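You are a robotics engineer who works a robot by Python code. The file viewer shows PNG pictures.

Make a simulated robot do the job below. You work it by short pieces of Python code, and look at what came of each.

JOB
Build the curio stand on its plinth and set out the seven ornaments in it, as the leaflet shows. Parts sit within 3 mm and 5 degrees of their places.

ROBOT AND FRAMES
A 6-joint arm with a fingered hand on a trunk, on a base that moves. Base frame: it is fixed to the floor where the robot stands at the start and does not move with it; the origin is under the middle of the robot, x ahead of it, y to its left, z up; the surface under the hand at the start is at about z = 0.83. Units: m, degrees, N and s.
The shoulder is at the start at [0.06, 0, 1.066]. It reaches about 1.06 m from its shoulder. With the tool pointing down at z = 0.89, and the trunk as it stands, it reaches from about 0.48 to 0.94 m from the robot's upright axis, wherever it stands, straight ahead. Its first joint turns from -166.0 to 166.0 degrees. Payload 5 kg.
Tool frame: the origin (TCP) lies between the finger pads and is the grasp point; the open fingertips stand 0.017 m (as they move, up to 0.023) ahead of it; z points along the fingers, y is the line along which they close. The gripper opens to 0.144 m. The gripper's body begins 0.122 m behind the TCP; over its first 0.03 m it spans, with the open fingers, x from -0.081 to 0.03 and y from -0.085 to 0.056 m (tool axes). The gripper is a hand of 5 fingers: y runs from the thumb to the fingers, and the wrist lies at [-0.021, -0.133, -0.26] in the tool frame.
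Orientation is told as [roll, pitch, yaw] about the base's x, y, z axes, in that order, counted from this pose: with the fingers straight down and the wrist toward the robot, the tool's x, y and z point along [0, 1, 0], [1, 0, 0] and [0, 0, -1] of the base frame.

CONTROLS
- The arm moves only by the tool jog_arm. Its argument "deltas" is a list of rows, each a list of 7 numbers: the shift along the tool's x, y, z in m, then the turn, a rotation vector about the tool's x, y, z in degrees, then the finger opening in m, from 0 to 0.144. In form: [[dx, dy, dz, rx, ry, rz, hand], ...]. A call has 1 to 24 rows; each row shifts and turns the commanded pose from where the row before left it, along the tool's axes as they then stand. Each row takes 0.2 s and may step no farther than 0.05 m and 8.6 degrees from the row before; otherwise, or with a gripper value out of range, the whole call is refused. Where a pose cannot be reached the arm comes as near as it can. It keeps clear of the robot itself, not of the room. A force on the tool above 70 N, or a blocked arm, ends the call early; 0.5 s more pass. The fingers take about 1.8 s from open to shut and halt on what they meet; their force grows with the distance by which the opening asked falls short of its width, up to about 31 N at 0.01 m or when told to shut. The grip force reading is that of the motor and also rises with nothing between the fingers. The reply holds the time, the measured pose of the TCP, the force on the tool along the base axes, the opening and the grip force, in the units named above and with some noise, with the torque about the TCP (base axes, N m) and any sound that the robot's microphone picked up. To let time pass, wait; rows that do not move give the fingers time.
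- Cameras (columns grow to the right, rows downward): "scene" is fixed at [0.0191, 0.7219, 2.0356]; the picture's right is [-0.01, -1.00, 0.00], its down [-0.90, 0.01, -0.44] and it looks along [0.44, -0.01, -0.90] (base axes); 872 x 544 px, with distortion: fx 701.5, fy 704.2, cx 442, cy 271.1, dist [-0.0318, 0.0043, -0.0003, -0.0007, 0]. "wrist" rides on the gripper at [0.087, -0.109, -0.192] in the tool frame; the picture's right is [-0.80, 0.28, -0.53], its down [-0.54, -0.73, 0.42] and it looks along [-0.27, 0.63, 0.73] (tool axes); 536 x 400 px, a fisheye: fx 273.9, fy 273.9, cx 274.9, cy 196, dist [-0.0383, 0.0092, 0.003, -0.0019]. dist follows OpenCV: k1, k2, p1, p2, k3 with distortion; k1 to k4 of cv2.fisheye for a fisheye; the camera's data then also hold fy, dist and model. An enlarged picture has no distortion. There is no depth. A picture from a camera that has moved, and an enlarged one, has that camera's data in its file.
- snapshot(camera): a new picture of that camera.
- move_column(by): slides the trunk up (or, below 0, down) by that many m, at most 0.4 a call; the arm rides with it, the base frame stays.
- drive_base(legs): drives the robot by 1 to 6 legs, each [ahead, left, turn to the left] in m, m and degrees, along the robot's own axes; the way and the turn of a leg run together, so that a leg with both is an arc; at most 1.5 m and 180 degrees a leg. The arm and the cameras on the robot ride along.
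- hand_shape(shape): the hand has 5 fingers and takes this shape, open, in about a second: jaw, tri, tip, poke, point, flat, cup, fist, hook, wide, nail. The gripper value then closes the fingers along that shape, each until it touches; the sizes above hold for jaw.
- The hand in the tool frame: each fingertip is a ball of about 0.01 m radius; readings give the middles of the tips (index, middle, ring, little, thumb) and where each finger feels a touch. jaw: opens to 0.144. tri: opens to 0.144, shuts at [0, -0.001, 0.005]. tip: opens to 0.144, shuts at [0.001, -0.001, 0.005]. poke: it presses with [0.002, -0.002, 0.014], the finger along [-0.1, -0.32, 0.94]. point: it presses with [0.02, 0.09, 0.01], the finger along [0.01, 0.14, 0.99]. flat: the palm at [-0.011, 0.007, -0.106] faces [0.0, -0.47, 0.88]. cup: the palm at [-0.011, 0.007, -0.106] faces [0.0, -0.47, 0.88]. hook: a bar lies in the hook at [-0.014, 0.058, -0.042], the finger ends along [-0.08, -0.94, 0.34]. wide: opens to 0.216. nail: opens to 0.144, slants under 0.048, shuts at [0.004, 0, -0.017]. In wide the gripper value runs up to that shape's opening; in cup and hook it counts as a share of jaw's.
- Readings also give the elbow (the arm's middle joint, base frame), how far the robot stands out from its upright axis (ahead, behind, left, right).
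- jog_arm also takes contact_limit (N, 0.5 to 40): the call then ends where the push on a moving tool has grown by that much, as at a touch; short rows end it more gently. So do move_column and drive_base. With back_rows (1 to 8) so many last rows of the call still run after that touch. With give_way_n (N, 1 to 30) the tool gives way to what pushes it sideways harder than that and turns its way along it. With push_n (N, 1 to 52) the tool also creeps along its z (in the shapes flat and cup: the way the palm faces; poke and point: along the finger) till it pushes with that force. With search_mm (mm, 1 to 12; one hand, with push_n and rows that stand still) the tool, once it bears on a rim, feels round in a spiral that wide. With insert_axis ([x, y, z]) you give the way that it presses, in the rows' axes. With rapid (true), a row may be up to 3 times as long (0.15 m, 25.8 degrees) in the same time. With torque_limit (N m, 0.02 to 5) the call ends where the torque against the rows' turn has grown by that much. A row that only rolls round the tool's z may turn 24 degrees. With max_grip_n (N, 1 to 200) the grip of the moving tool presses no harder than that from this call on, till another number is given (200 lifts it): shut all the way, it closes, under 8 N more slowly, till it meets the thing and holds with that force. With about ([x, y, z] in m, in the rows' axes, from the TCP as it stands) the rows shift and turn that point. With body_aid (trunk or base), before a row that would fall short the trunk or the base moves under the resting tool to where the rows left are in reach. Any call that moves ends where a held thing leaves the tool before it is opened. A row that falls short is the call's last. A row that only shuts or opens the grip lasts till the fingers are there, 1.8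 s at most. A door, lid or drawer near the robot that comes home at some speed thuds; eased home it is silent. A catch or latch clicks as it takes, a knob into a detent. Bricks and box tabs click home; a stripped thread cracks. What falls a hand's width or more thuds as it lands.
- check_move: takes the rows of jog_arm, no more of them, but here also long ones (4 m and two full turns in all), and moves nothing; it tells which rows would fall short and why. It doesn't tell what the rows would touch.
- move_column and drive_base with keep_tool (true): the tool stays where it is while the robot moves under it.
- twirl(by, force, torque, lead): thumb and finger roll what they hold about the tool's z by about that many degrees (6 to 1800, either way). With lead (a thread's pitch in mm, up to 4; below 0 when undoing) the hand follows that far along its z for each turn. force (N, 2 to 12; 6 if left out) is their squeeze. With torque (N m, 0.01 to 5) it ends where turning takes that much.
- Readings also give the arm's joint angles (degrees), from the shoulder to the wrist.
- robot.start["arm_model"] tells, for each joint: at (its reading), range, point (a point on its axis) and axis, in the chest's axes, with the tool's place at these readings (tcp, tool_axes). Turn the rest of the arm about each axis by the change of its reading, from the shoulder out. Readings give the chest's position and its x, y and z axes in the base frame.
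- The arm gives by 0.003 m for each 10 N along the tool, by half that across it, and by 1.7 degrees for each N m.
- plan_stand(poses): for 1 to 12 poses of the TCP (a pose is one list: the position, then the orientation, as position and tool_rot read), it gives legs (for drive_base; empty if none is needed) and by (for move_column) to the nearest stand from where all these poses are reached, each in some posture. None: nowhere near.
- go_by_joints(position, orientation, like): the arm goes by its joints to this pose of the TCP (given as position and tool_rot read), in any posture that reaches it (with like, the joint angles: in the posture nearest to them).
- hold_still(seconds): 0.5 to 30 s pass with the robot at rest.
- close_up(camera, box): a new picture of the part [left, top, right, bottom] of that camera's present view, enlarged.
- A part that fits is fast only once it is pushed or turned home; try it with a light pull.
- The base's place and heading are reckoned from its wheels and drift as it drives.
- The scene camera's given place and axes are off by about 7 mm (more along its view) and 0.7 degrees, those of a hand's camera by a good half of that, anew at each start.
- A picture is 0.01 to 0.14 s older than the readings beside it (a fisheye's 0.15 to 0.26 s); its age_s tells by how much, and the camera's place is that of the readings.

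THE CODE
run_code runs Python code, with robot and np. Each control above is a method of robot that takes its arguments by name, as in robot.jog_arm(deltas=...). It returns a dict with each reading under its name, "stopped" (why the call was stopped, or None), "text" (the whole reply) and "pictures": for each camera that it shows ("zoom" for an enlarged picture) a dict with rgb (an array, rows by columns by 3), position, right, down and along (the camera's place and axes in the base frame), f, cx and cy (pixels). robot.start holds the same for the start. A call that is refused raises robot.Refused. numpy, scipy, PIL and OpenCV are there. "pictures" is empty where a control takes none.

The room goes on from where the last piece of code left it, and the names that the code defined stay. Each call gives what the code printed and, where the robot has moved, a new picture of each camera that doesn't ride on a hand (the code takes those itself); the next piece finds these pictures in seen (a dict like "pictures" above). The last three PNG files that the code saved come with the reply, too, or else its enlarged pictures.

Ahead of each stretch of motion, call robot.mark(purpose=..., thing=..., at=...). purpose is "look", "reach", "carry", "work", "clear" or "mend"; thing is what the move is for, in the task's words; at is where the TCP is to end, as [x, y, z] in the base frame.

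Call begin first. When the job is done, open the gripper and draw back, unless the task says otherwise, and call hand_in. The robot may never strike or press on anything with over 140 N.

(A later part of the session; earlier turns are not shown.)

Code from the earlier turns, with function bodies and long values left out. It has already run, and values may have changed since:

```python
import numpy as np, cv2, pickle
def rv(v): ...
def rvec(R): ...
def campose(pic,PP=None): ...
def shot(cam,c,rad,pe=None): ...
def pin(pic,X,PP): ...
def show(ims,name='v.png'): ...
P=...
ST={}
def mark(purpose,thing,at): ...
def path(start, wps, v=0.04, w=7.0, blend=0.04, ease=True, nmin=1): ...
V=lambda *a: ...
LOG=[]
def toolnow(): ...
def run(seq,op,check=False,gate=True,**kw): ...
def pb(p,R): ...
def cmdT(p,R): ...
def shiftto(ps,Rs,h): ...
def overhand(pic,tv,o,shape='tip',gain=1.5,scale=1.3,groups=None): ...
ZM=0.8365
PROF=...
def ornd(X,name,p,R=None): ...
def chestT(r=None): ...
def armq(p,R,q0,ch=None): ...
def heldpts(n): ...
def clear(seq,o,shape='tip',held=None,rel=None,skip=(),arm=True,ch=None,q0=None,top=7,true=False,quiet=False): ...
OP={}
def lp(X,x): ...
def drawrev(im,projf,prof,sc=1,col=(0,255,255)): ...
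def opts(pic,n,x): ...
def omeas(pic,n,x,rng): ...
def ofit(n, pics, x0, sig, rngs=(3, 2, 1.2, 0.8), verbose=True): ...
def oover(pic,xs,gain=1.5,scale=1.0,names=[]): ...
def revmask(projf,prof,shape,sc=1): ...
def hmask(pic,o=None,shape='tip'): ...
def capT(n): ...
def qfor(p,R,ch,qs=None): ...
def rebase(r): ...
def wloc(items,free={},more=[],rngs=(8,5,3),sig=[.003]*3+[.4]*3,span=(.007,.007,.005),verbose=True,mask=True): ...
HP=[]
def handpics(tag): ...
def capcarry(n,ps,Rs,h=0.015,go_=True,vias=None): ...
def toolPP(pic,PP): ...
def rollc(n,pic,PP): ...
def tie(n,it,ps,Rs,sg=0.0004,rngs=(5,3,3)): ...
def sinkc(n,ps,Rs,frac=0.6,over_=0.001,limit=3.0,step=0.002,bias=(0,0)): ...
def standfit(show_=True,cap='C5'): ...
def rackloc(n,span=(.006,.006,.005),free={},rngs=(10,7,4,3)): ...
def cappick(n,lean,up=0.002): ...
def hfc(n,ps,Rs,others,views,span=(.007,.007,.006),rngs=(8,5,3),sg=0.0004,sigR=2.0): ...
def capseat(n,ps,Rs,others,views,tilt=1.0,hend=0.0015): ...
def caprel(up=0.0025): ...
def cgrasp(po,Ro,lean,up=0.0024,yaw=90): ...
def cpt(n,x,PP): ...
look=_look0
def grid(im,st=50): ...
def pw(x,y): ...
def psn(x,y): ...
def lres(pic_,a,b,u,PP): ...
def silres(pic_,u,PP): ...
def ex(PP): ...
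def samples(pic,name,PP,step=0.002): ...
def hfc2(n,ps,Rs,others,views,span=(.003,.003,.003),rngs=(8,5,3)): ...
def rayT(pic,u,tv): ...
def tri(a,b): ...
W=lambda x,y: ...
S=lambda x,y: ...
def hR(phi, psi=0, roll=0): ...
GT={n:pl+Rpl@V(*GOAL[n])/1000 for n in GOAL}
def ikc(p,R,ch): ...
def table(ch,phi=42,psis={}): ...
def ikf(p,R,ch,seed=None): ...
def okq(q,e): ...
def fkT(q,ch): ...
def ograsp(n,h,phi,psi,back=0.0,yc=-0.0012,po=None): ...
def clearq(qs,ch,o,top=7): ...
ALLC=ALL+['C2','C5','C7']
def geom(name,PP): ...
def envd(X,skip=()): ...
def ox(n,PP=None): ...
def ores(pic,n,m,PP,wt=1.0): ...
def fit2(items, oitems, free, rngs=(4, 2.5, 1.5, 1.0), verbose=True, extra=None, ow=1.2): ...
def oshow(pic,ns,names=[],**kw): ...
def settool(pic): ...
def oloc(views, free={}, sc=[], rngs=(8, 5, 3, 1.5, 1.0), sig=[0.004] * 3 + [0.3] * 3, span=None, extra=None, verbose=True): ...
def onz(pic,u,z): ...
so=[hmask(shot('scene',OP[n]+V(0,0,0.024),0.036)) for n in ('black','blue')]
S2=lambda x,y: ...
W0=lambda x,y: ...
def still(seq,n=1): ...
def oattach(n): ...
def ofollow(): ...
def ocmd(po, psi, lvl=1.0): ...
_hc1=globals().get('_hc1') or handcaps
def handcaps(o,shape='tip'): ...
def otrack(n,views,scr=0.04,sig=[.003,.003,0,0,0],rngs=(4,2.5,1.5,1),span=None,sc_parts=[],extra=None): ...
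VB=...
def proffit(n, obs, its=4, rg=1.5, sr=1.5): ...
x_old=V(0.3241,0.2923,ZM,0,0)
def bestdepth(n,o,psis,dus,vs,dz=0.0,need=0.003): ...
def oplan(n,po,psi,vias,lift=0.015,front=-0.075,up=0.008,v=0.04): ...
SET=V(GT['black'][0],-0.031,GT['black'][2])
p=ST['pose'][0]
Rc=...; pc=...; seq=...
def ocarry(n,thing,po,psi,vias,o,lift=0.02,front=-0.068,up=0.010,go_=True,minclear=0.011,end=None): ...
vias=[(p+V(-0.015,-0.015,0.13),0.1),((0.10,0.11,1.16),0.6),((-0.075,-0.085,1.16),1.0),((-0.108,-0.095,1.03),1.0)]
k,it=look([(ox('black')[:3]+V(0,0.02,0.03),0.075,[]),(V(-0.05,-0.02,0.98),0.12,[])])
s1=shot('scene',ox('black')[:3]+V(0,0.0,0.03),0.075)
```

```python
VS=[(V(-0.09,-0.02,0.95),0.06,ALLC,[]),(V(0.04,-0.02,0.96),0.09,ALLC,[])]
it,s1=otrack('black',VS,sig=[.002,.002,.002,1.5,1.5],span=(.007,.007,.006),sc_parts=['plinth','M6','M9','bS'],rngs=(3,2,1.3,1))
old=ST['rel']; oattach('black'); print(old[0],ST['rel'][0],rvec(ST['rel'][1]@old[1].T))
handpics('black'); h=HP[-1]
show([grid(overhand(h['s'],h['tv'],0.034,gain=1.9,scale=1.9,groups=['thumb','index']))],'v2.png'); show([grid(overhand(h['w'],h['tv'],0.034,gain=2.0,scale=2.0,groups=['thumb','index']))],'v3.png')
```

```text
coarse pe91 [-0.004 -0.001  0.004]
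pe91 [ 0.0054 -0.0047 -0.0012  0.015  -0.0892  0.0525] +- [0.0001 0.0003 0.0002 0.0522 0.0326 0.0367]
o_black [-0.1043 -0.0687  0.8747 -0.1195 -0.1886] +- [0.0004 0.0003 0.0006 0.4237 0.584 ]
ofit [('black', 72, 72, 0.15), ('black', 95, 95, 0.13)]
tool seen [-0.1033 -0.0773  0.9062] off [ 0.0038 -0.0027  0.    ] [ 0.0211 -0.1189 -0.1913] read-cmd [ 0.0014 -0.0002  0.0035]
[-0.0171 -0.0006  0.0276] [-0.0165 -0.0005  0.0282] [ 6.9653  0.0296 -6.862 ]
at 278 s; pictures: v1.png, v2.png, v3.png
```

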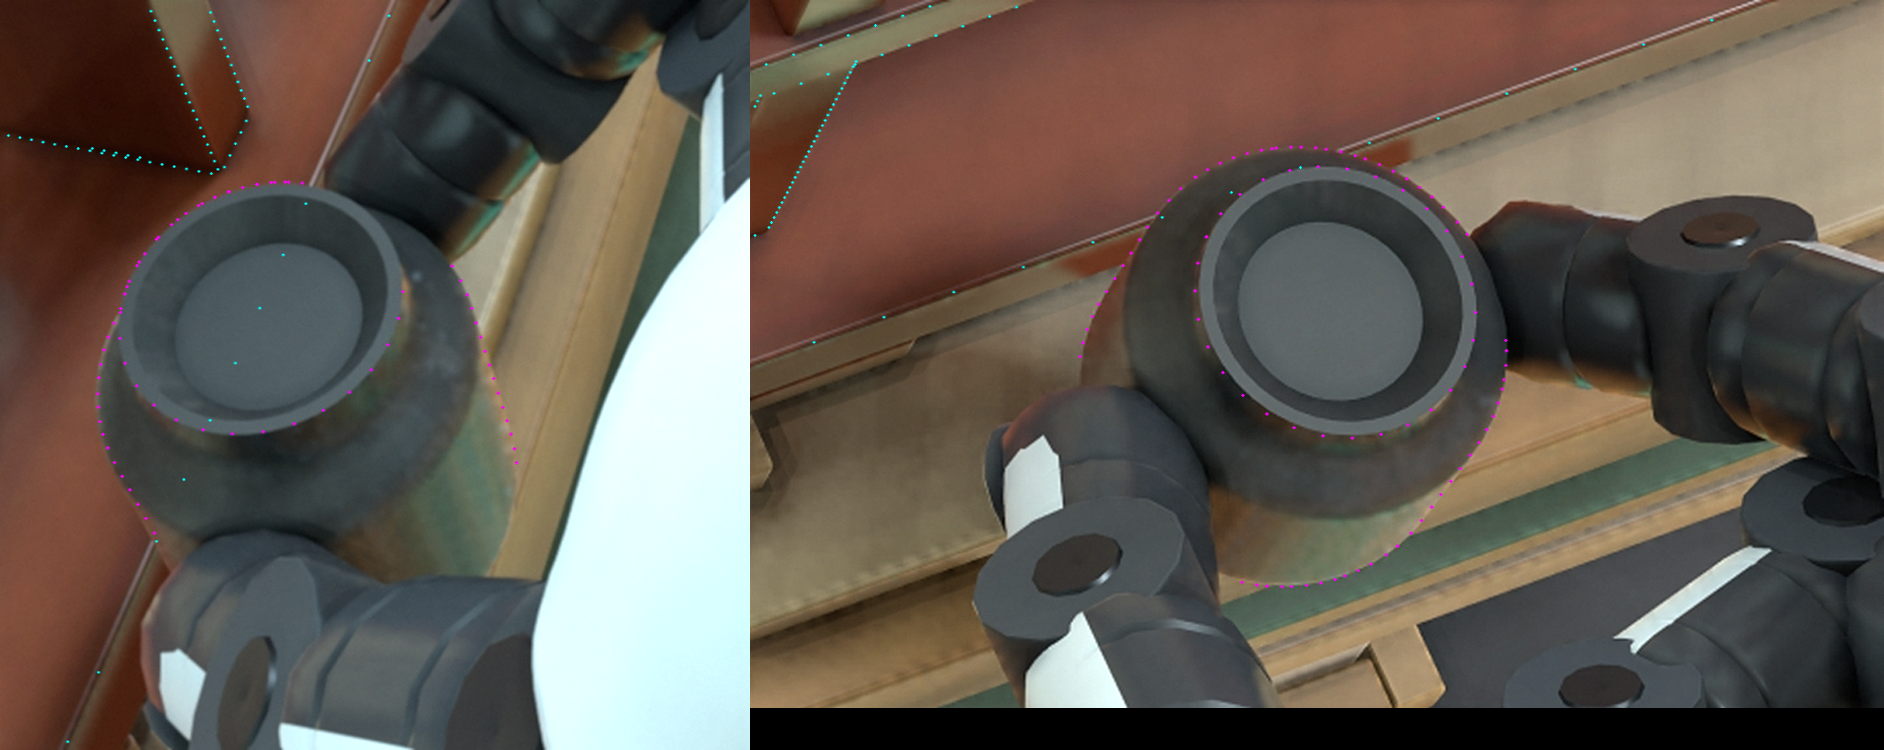

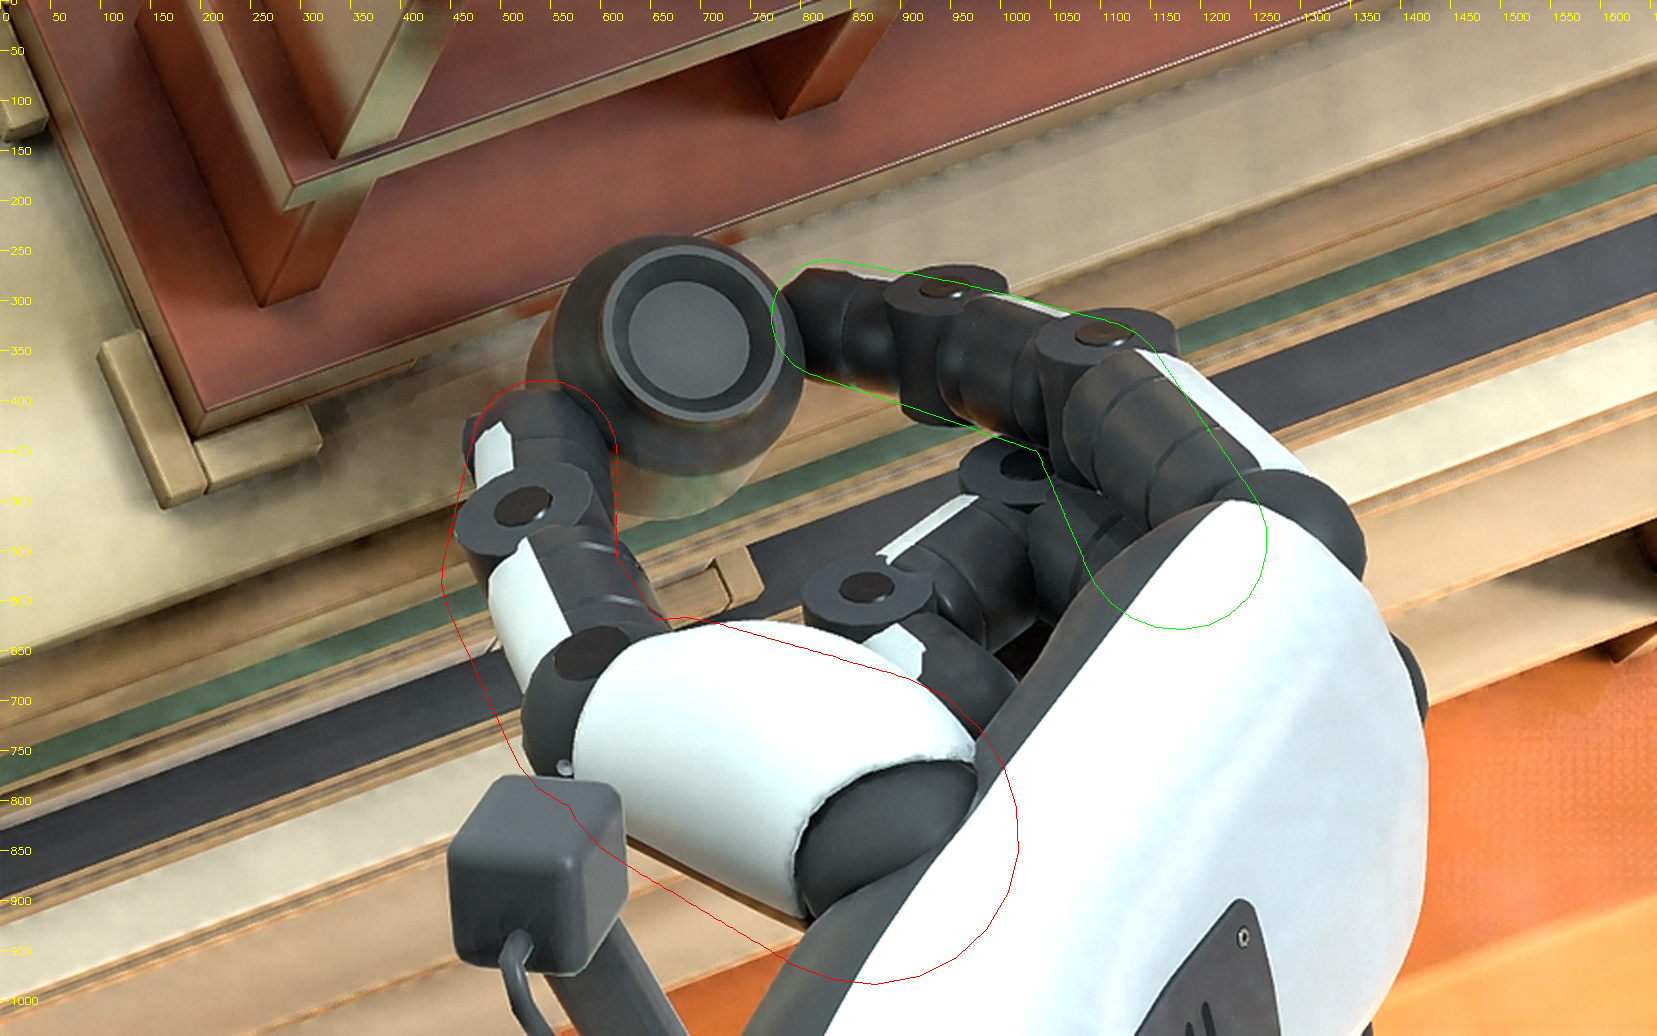

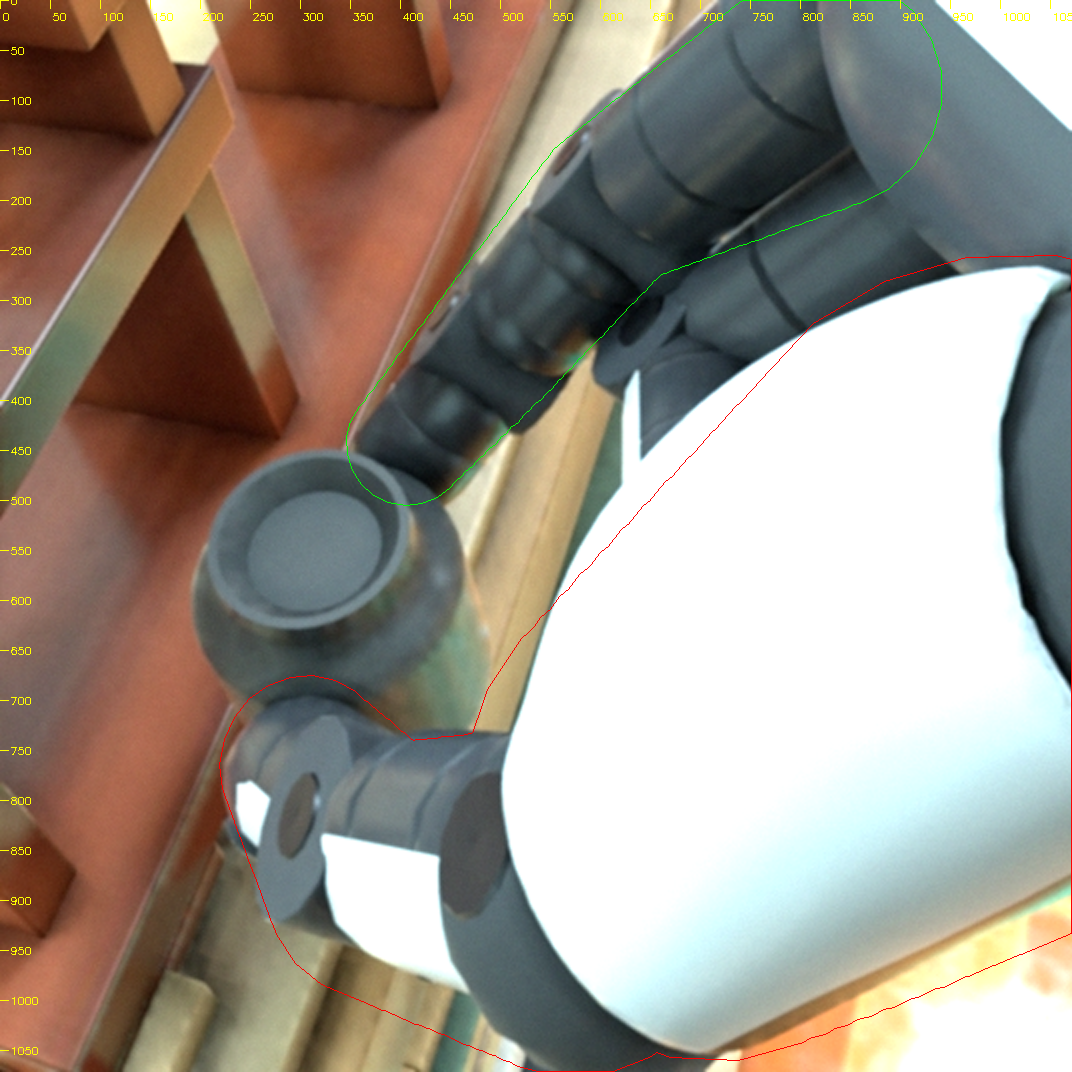

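```python
W=lambda x,y: rayT(h['w'],V(x,y)/2-0.25,h['tv']); S=lambda x,y: rayT(h['s'],V(x,y)/1.9-0.24,h['tv'])
print(S(900,400)[1])
for nm,w_,s_ in [('DIP',(445,312),(942,288)),('PIP',(570,152),(1101,334)),('thIP',(297,816),(523,506)),('thMCP',(473,843),(587,653)),('midPIP',(641,322),(1028,464))]:
    print(nm,*tri(W(*w_),S(*s_)))
p_,d_=S(1285,548); print('MCP',[np.round((p_+d_*(x-p_[0])/d_[0])*1000,1).tolist() for x in (0.008,0.011,0.014)])
p_,d_=S(866,587); print('midDIP',[np.round((p_+d_*(x-p_[0])/d_[0])*1000,1).tolist() for x in (-0.003,0,0.003)])
print(ST['r']['fingertips'])
```

```text
[-0.5646  0.3247  0.7588]
DIP [ 10.1121  40.5801 -11.2596] 0.5667928345242701
PIP [ 15.4233  50.2956 -46.5028] 0.5808722044539281
thIP [  9.6969 -43.538  -20.3632] 1.1757720147079385
thMCP [ 12.0396 -54.0309 -64.9713] 0.10599156370701363
midPIP [ -6.7952  35.912  -41.0256] 0.8047819271634777
MCP [[8.0, 46.6, -103.2], [11.0, 44.7, -106.9], [14.0, 42.9, -110.6]]
midDIP [[-3.0, -3.2, -57.8], [0.0, -4.8, -61.7], [3.0, -6.4, -65.5]]
[[-0.0003, 0.0263, 0.0052], [-0.0123, -0.0031, -0.0839], [-0.0362, -0.006, -0.0929], [-0.0529, -0.0072, -0.0999], [-0.0011, -0.0292, 0.004]]
at 278 s; pictures: none, as the robot has not moved
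```

```python
src=r'''
def handcaps(o,shape='tip'):
    C=_hc1(o,shape); g=o-0.026; f=o-0.05
    T_=(0.0003,o/2+0.0103,0.0058); D=(0.0005,0.0370+0.42*g,-0.0128); Q=(0.005,0.048+0.27*g,-0.0475); M=(0.011,0.044,-0.103)
    C['index']=[(T_,D,0.0100,0.0112),(D,Q,0.0112,0.012),(Q,M,0.012,0.0145)]
    IP=(-0.001,-0.0492-0.35*f,-0.0205); MC=(0.0,-0.0565-0.15*f,-0.065)
    C['thumb']=[((-0.0005,-(o/2+0.0116),0.004),IP,0.012,0.013),(IP,MC,0.013,0.015),((0.004,-0.052-0.1*f,-0.086),(0.008,-0.036,-0.125),0.021,0.025)]
    C['middle']=C['middle']+[((-0.017,0.036,-0.043),(-0.013,-0.004,-0.058),.012,.0115),((-0.017,0.036,-0.043),(-0.013,0.048,-0.103),.012,.014)]
    return C
'''
exec(src); open('/workdir/runs/start0/lib8.py','a').write(src)
show([overhand(h['s'],h['tv'],0.034,gain=1.9,scale=1.5,groups=['thumb','index','middle'])],'v1.png')
bestdepth('black',0.043,(-6,-3,0,3),(-0.002,-0.001,0,0.001,0.002,0.004),np.arange(-0.024,-0.05,-0.0005))
```

```text
-6 [(-0.002, np.float64(-0.03700000000000001), np.str_('thumb'), 'M6', np.float64(3.0)), (-0.001, np.float64(-0.03650000000000001), np.str_('thumb'), 'M6', np.float64(3.3)), (0, np.float64(-0.03550000000000001), np.str_('thumb'), 'M6', np.float64(3.2)), (0.001, np.float64(-0.03400000000000001), np.str_('thumb'), 'M6', np.float64(3.0)), (0.002, np.float64(-0.03350000000000001), np.str_('thumb'), 'M6', np.float64(3.3)), (0.004, np.float64(-0.03150000000000001), np.str_('thumb'), 'M6', np.float64(3.3))]
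-3 [(-0.002, np.float64(-0.03550000000000001), np.str_('thumb'), 'M6', np.float64(3.3)), (-0.001, np.float64(-0.03450000000000001), np.str_('thumb'), 'M6', np.float64(3.2)), (0, np.float64(-0.03350000000000001), np.str_('thumb'), 'M6', np.float64(3.2)), (0.001, np.float64(-0.03200000000000001), np.str_('thumb'), 'M6', np.float64(3.0)), (0.002, np.float64(-0.031000000000000007), np.str_('thumb'), 'M6', np.float64(3.0)), (0.004, np.float64(-0.030500000000000006), np.str_('index'), 'M9', np.float64(3.3))]
0 [(-0.002, np.float64(-0.03350000000000001), np.str_('thumb'), 'M6', np.float64(3.3)), (-0.001, np.float64(-0.03250000000000001), np.str_('thumb'), 'M6', np.float64(3.2)), (0, np.float64(-0.03150000000000001), np.str_('thumb'), 'M6', np.float64(3.2)), (0.001, np.float64(-0.030000000000000006), np.str_('thumb'), 'M6', np.float64(3.1)), (0.002, np.float64(-0.030000000000000006), np.str_('index'), 'M9', np.float64(3.0)), (0.004, np.float64(-0.03200000000000001), np.str_('index'), 'M9', np.float64(3.0))]
3 [(-0.002, np.float64(-0.03150000000000001), np.str_('thumb'), 'M6', np.float64(3.3)), (-0.001, np.float64(-0.030500000000000006), np.str_('thumb'), 'M6', np.float64(3.2)), (0, np.float64(-0.030500000000000006), np.str_('index'), 'M9', np.float64(3.1)), (0.001, np.float64(-0.03150000000000001), np.str_('index'), 'M9', np.float64(3.1)), (0.002, np.float64(-0.03250000000000001), np.str_('index'), 'M9', np.float64(3.3)), (0.004, np.float64(-0.03400000000000001), np.str_('index'), 'M9', np.float64(3.1))]
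at 278 s; pictures: v1.png
```

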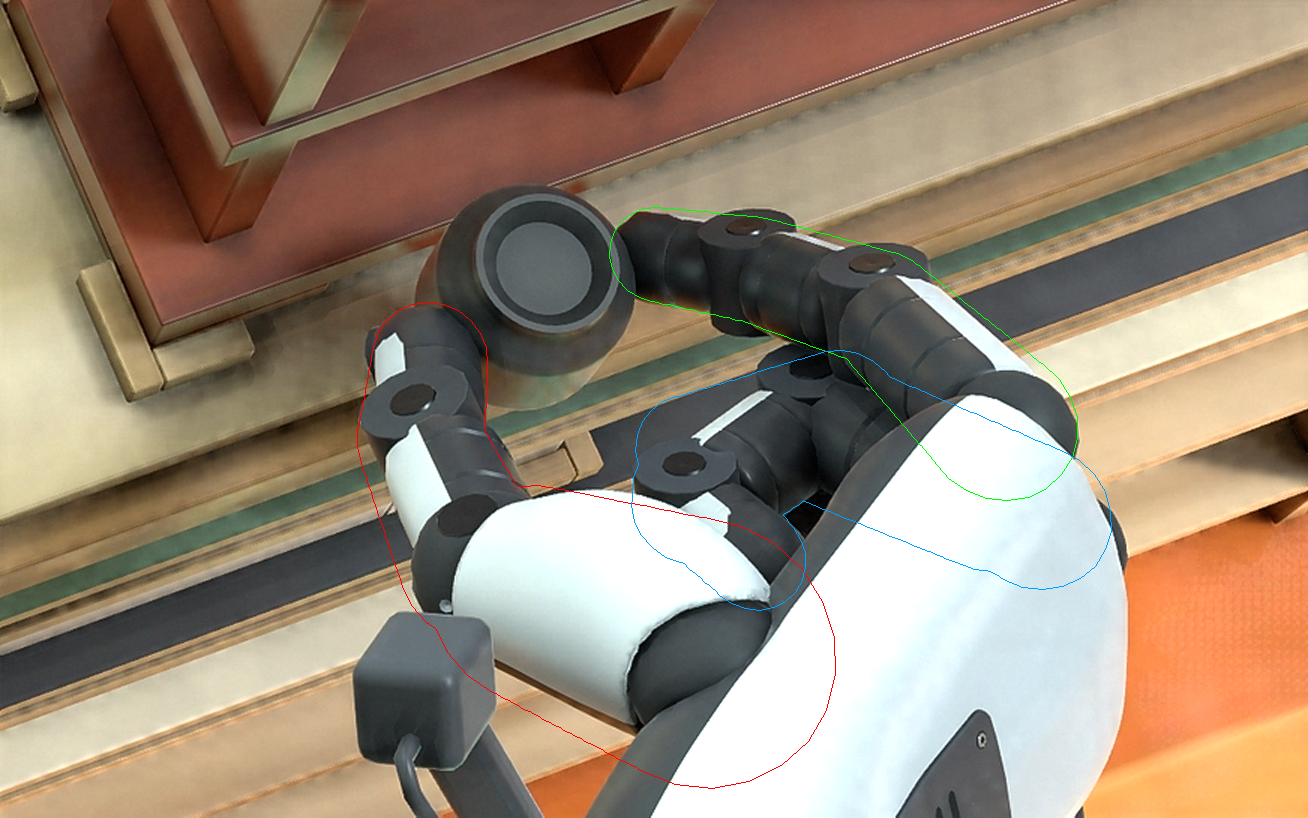

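```python
SET=V(GT['black'][0]+0.0005,-0.0315,GT['black'][2])
def oin(n,po,psi,h=0.004,back=0.02,o=0.036):
    pc,Rc=ocmd(po+V(0,0,h),psi); p,R=ST['pose']
    seq=still(path(ST['pose'],[(V(pc[0],min(pc[1]-0.012,p[1]+0.5*(pc[1]-p[1])),pc[2]+0.003),Rc),(pc,Rc)],v=0.010,w=2,blend=0.01))
    L,_=clear(seq,o,held=n); assert L[0][1][0]>0.0025
    return run(seq,0.0,contact_limit=4)
r=oin('black',SET,2)
ofollow()
it,s1=otrack('black',VS,sig=[.002,.002,.002,1.5,1.5],span=(.003,.003,.003),sc_parts=['plinth','M6','M9','bS'],rngs=(3,2,1.3,1),scr=0.06)
oattach('black'); print('OFF',ox('black')[:3]-SET,ST['rel'][0])
```

```text
CLEAR mm: held/plinth 4@5, index/M9 6@5, thumb/M6 7@5, index/bS 19@5, held/bS 20@2, thumb/plinth 20@5, index/plinth 21@5 | rows 7
   q min [-50.  35. 117. 125. -71.  50.   0.] max [-46.4  38.2 121.7 127.1 -70.1  52.3   0. ] end [-46.  38. 117. 125. -70.  50.   0.]
t=280.2 stop: None | p [-0.1035 -0.0378  0.8968] F [ 0.7 -0.5 -1. ] open 0.0361 grip 15.7 tips [-0.0003, 0.0263, 0.0052] [-0.0011, -0.0292, 0.004] q [-46.4, 38.2, 0.0, 116.6, 125.8, -70.0, 49.7]
   > touch: [[0.001, 0.0188, 0.0076], -, -, -, [0.0011, -0.0211, 0.0042]]
coarse pe92 [ 0.     0.    -0.002]
pe92 [ 0.0064 -0.0047 -0.0019  0.037  -0.0864 -0.005 ] +- [0.0001 0.0002 0.0002 0.0593 0.0361 0.033 ]
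o_black [-0.101  -0.0312  0.8628  0.5777  0.9134] +- [0.0005 0.0003 0.0007 0.482  0.6331]
ofit [('black', 81, 81, 0.14), ('black', 60, 60, 0.43)]
tool seen [-0.0994 -0.0405  0.8945] off [ 0.0039 -0.003  -0.0018] [-0.123   0.008  -0.1602] read-cmd [-0.0002 -0.0003  0.0006]
OFF [-0.0007  0.0003  0.002 ] [-0.0162 -0.0011  0.0287]
at 280 s; pictures: scene, v1.png
```

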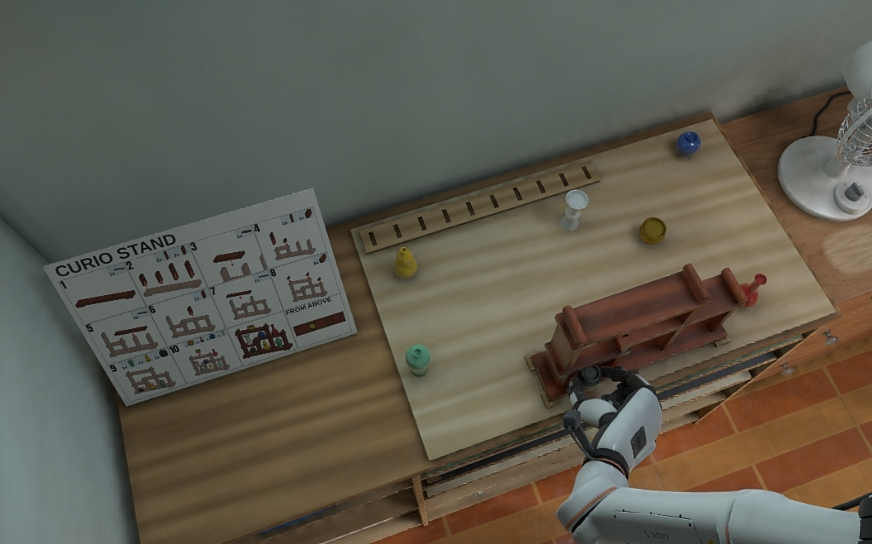

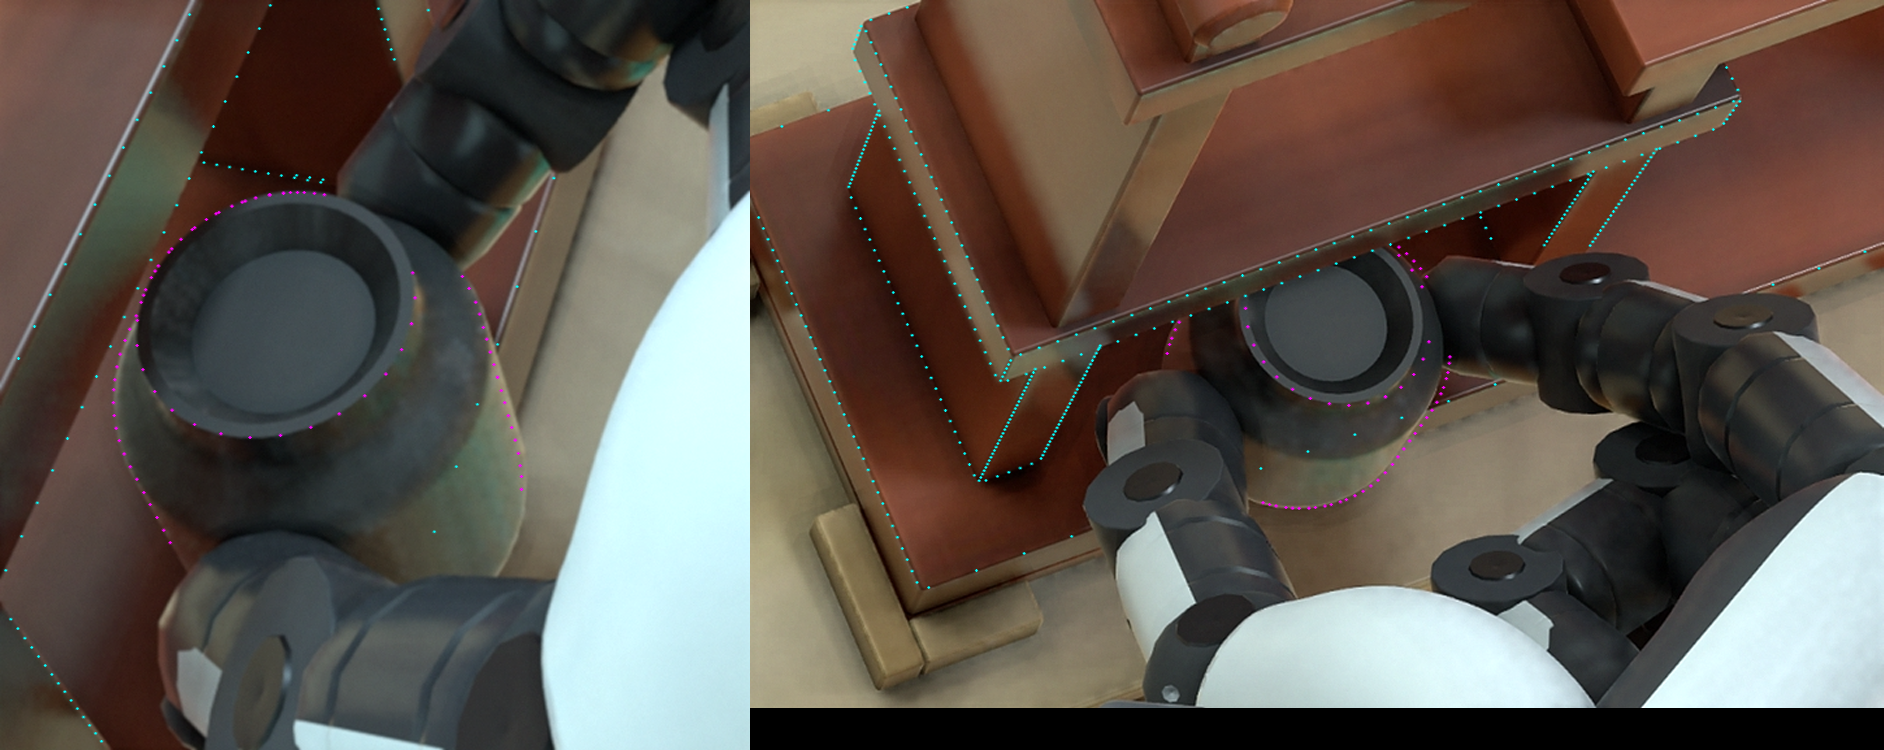

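```python
p,R=ST['pose']
r=run([(p+V(0.0003,0,-0.0016),R),(p+V(0.0003,0,-0.0030),R),(p+V(0.0003,0,-0.0030),R)],0.0,contact_limit=2.5)
ofollow(); print(ox('black'))
it,s1=otrack('black',VS,sig=[.002,.002,.001,1.5,1.5],span=(.003,.003,.003),sc_parts=['plinth','M6','M9','bS'],rngs=(3,2,1.3,1),scr=0.06)
print('OFF',ox('black')[:3]-SET); clear([ST['pose']],0.043,skip=('black','plinth'),arm=False)
```

```text
t=281.5 stop: stopped in row 3: the force on the tool changed by as much as was asked; the commanded pose now lies on the row's line, as far along as the tool got | p [-0.1034 -0.0374  0.8947] F [-0.1  0.4  1.3] open 0.036 grip 15.8 tips [-0.0003, 0.0263, 0.0052] [-0.0011, -0.0292, 0.004] q [-46.3, 38.5, 0.0, 116.6, 125.5, -69.9, 50.0]
   > touch: [[0.0021, 0.0183, 0.0073], -, -, -, [0.0021, -0.0211, 0.0048]]
   > stopped in row 3: the force on the tool changed by as much as was asked; the commanded pose now lies on the row's line, as far along as the tool got
[-0.1015 -0.0309  0.8603  0.5777  0.9134]
coarse pe93 [0.001 0.001 0.   ]
pe93 [ 0.0061 -0.0037 -0.0013 -0.0123  0.0376 -0.0012] +- [0.0001 0.0002 0.0002 0.0579 0.036  0.0312]
o_black [-0.1012 -0.0315  0.862  -0.2935  0.5495] +- [0.0004 0.0003 0.0006 0.4228 0.5163]
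ofit [('black', 77, 77, 0.18), ('black', 59, 59, 0.11)]
tool seen [-0.099  -0.0396  0.8925] off [ 0.0047 -0.0024 -0.0012] [-0.061   0.0226 -0.1138] read-cmd [ 0.0003 -0.0002  0.001 ]
OFF [-0.0008 -0.      0.0012]
CLEAR mm: index/M9 3@0, thumb/M6 4@0, index/bS 21@0, thumb/bS 24@0, index/S3 30@0, thumb/T8 35@0 | rows 1
at 281 s; pictures: scene, v1.png
```

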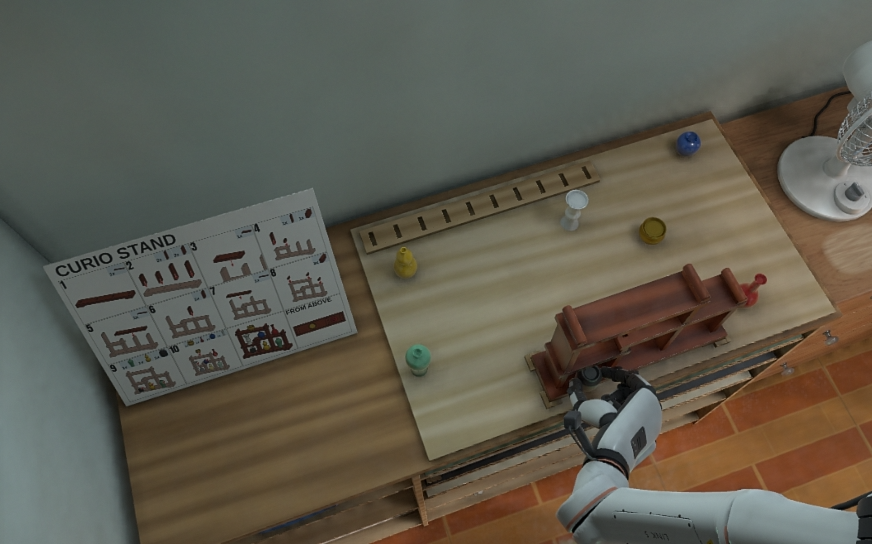

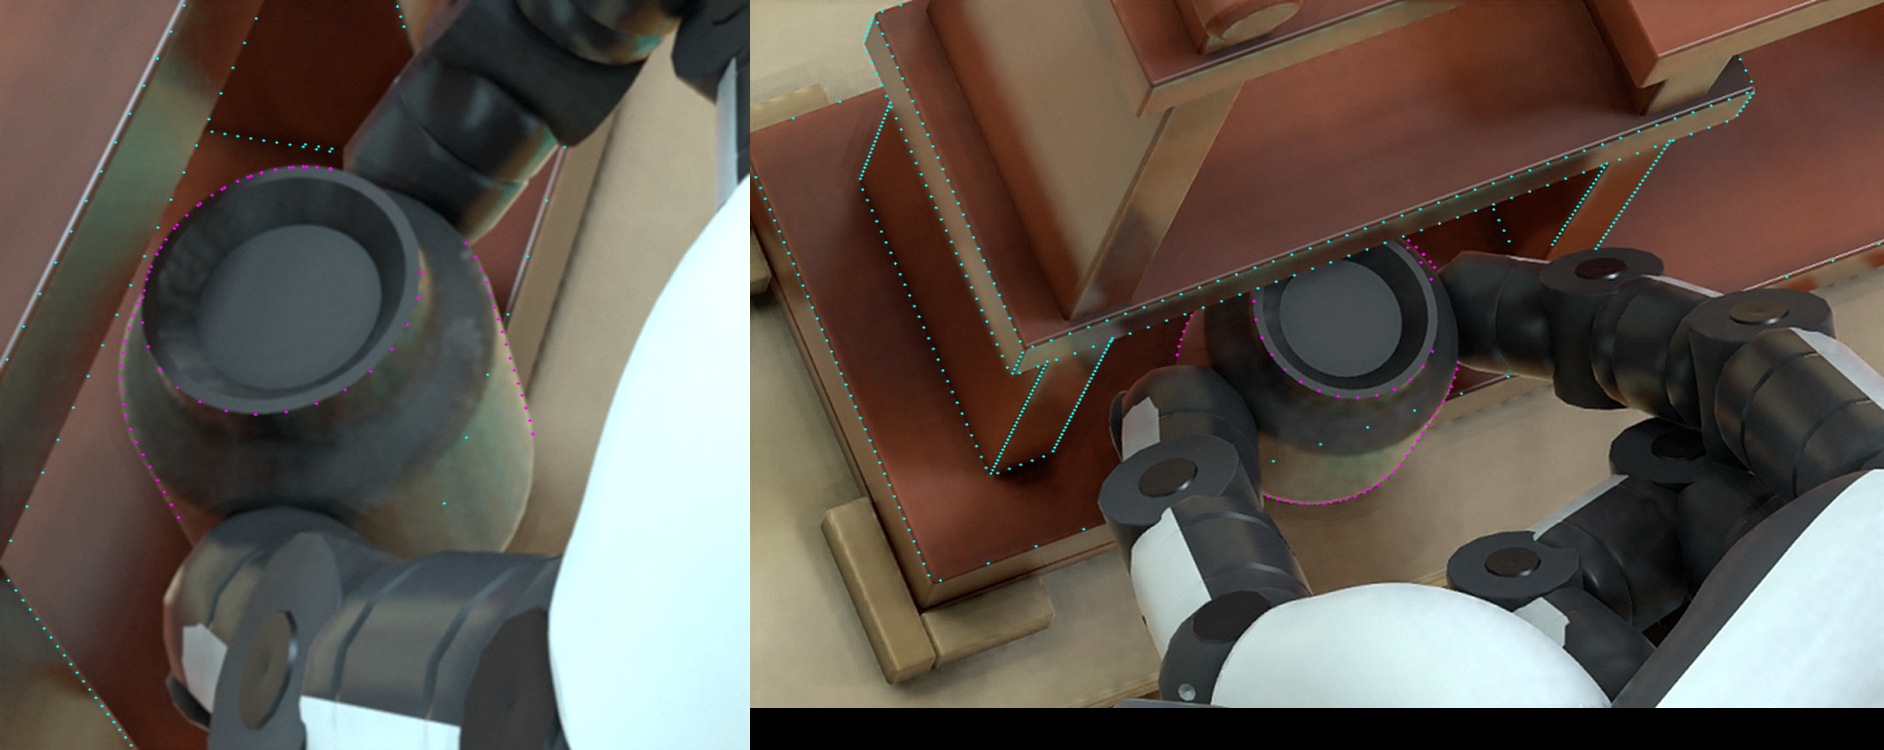

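```python
def pushpose(po,h,dist,phi,psi=0,yc=0.0):
    R=hR(phi,psi); fwd=V(-np.sin(np.radians(psi)),np.cos(np.radians(psi)),0)
    return po+V(0,0,h)-fwd*dist-R@V(0,yc,0.005),R
P['o_black']=V(*ox('black')[:2],GT['black'][2],0,0); OP['black']=ox('black')[:3].copy()
p,R=ST['pose']; ST['held']=None
g,Rg=pushpose(OP['black'],0.019,0.0255+0.009,44,0); gc,Rc=cmdT(g,Rg)
s2=path((p,R),[(p+V(0.0005,-0.016,0),R),(gc,Rc)],v=0.009,w=1.5,blend=0.008)
seq=[(p,R),(p,R)]+still(s2,2); ops=[0.043]*(2+len(s2)-1)+[0.010]*3
clear(seq[:-3],0.043,skip=('black',)); clear(seq[-3:],0.010)
mark('reach','black jar',g)
r=run(seq,ops)
it,s1=otrack('black',VS,sig=[.002,.002,0,0,0],span=(.003,.003,.003),sc_parts=['plinth','M6','M9','bS'],rngs=(3,2,1.3,1),scr=0.06)
print('OFF',ox('black')[:3]-GT['black']); p,R=ST['tv']; tips=p+np.array(ST['r']['fingertips'])@R.T; print((tips[[0,4]]-OP['black'])); handpics('o10')
```

```text
CLEAR mm: index/M9 3@0, thumb/M6 4@0, thumb/plinth 17@0, index/plinth 17@4, index/bS 21@0, thumb/bS 24@0, index/S3 30@0 | rows 7
   q min [-49.  38. 117. 125. -72.  51.   0.] max [-46.3  39.3 118.7 128.6 -69.9  54.    0. ] end [-49.  39. 118. 129. -72.  54.   0.]
CLEAR mm: index/black 6@0, thumb/black 6@0, thumb/plinth 20@0, index/plinth 20@0, thumb/mat 32@0, index/mat 33@0, thumb/M6 36@0 | rows 3
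   q min [-50.  40. 118. 129. -72.  54.   0.] max [-49.6  39.6 118.1 129.2 -72.1  54.3   0. ] end [-50.  40. 118. 129. -72.  54.   0.]
t=284.6 stop: None | p [-0.1054 -0.0687  0.8851] F [-0.7 -0.4 -0.3] open 0.015 grip 6.0 tips [0.0016, 0.0127, 0.0039] [0.0004, -0.0164, 0.0028] q [-49.7, 39.1, 0.0, 117.9, 129.6, -71.9, 53.5]
   > mean force: [-0.19, 0.18, -0.19]
coarse pe94 [-0.002 -0.001  0.001]
pe94 [ 0.0054 -0.0032 -0.0013 -0.0046 -0.0443  0.0096] +- [0.0001 0.0002 0.0002 0.052  0.0318 0.0347]
o_black [-0.1007 -0.0306  0.8608  0.      0.    ] +- [0.0001 0.0001 0.     0.     0.    ]
ofit [('black', 121, 121, 0.38), ('black', 92, 92, 0.2)]
tool seen [-0.1021 -0.0701  0.8834] off [ 0.0037 -0.0028 -0.0011] [-0.1305  0.1845 -0.1612] read-cmd [ 0.0005 -0.0015  0.0006]
OFF [ 0.0002 -0.031   0.    ]
[[ 0.0112 -0.0356  0.021 ]
 [-0.0179 -0.0372  0.021 ]]
at 285 s; pictures: scene, v1.png
```

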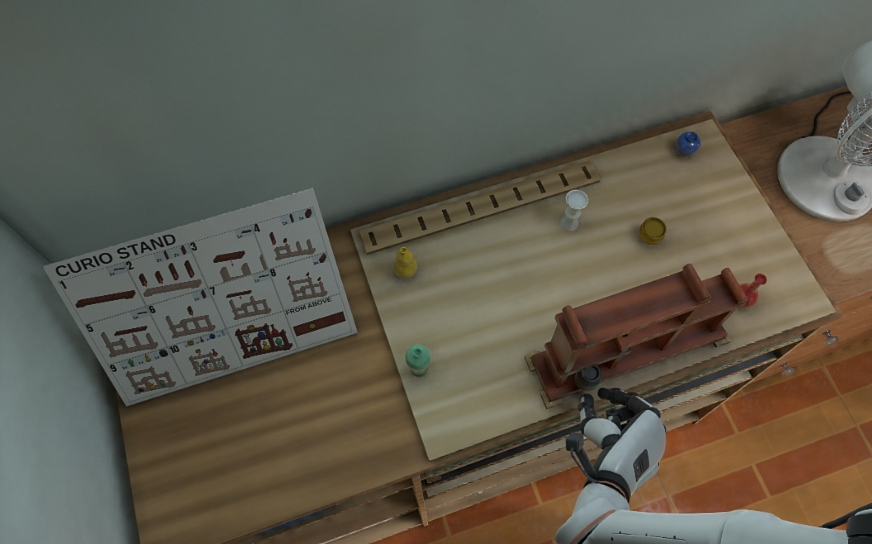

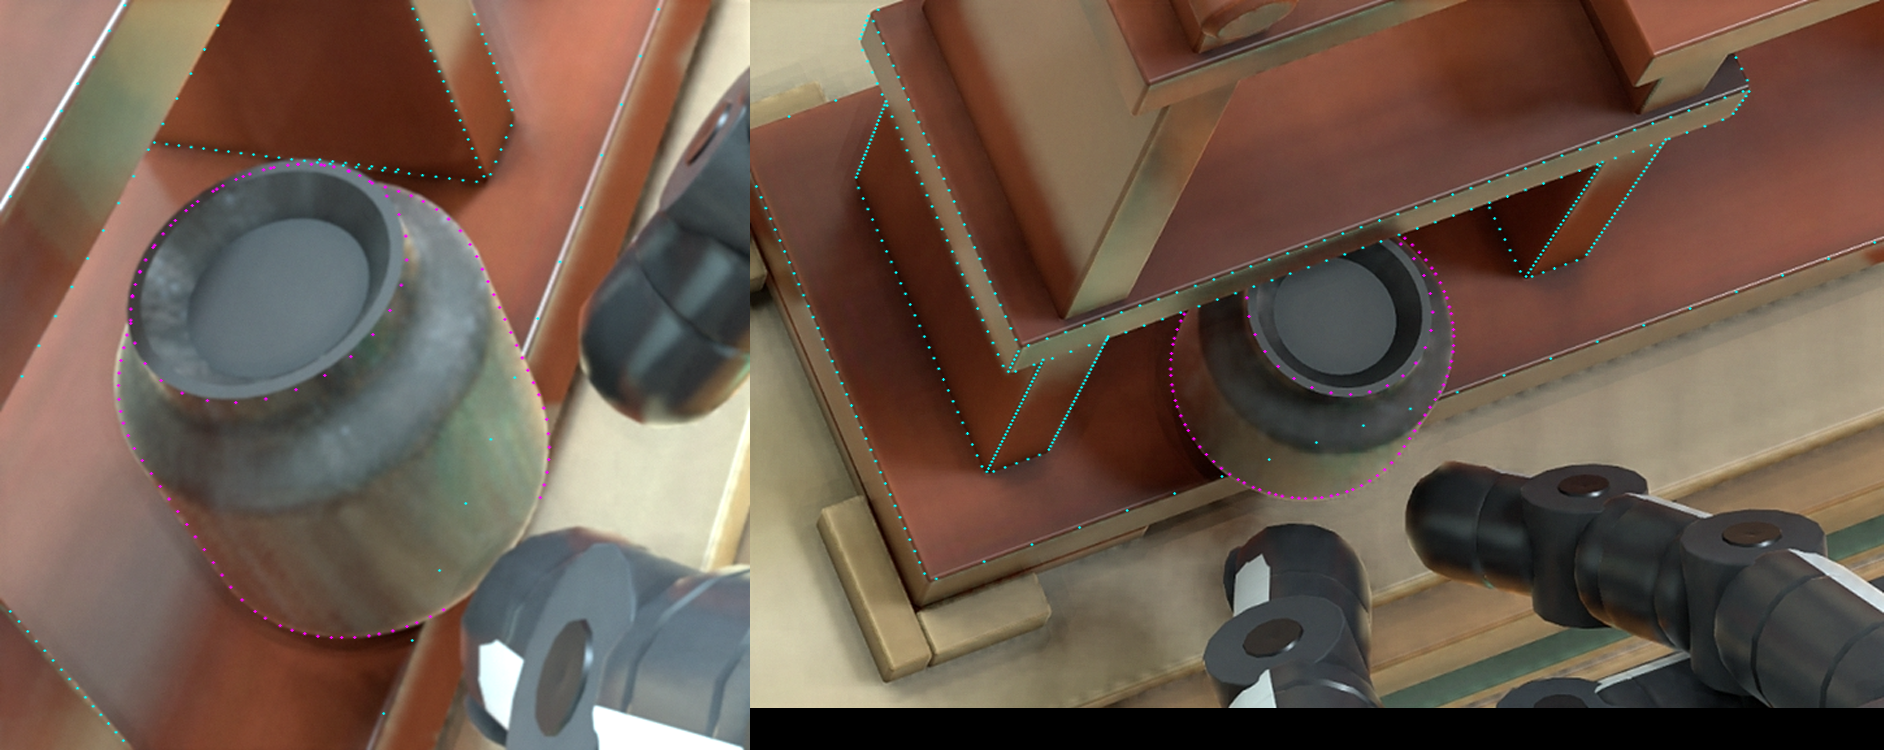

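```python
def opush(n,d,lead=None,limit=3.0,step=0.005):
    p,R=ST['pose']; d=np.array(d,float); seq=[]
    if lead is not None: p=p+np.array(lead); seq.append((p,R))
    N=int(np.ceil(np.linalg.norm(d)/step)); seq+=[(p+d*(i+1)/N,R) for i in range(N)]; seq=still(seq)
    L,_=clear(seq,ST['op'],skip=(n,)); assert L[0][1][0]>0.003
    return run(seq,ST['op'],contact_limit=limit)
mark('work','black jar',toolnow()[0]+V(0.003,0.04,-0.002))
r=opush('black',(-0.0002,0.029,0),lead=(0.003,0.004,-0.002))
P['o_black'][1]=GT['black'][1]-0.007
it,s1=otrack('black',VS,sig=[.003,.003,0,0,0],span=(.003,.003,.003),sc_parts=['plinth','M6','M9','bS'],rngs=(4,3,2,1.3,1),scr=0.05)
print('OFF',ox('black')[:3]-GT['black']); p,R=ST['tv']; tips=p+np.array(ST['r']['fingertips'])@R.T; print((tips[[0,4]]-OP['black']))
```

```text
CLEAR mm: thumb/plinth 5@5, index/plinth 7@5, index/M9 12@6, thumb/M6 12@6, index/bS 27@6, thumb/bS 28@6, thumb/mat 30@0 | rows 8
   q min [-49.  40. 114. 127. -72.  52.   0.] max [-46.4  41.5 117.9 128.5 -71.4  54.3   0. ] end [-46.  41. 114. 127. -71.  52.   0.]
t=286.4 stop: None | p [-0.1035 -0.0359  0.8848] F [0.9 0.  0.5] open 0.0094 grip 0.0 tips [0.0011, 0.0153, 0.0057] [-0.0003, -0.0161, 0.0041] q [-46.3, 41.1, 0.0, 114.0, 127.6, -71.1, 50.7]
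coarse pe95 [-0.001  0.     0.001]
pe95 [ 0.0065 -0.005  -0.0006 -0.0716 -0.1693 -0.0635] +- [0.0001 0.0002 0.0002 0.0525 0.0345 0.0288]
o_black [-0.1004 -0.0054  0.8608  0.      0.    ] +- [0.0002 0.0002 0.     0.     0.    ]
ofit [('black', 42, 42, 0.19), ('black', 15, 15, 0.05)]
tool seen [-0.0991 -0.0368  0.8813] off [ 0.004  -0.0026 -0.0012] [-0.1723  0.1899 -0.1908] read-cmd [-0.0005 -0.0016  0.0023]
OFF [ 0.0005 -0.0059  0.    ]
[[ 0.0166 -0.0265  0.0172]
 [-0.0148 -0.0286  0.0174]]
at 286 s; pictures: scene, v1.png
```

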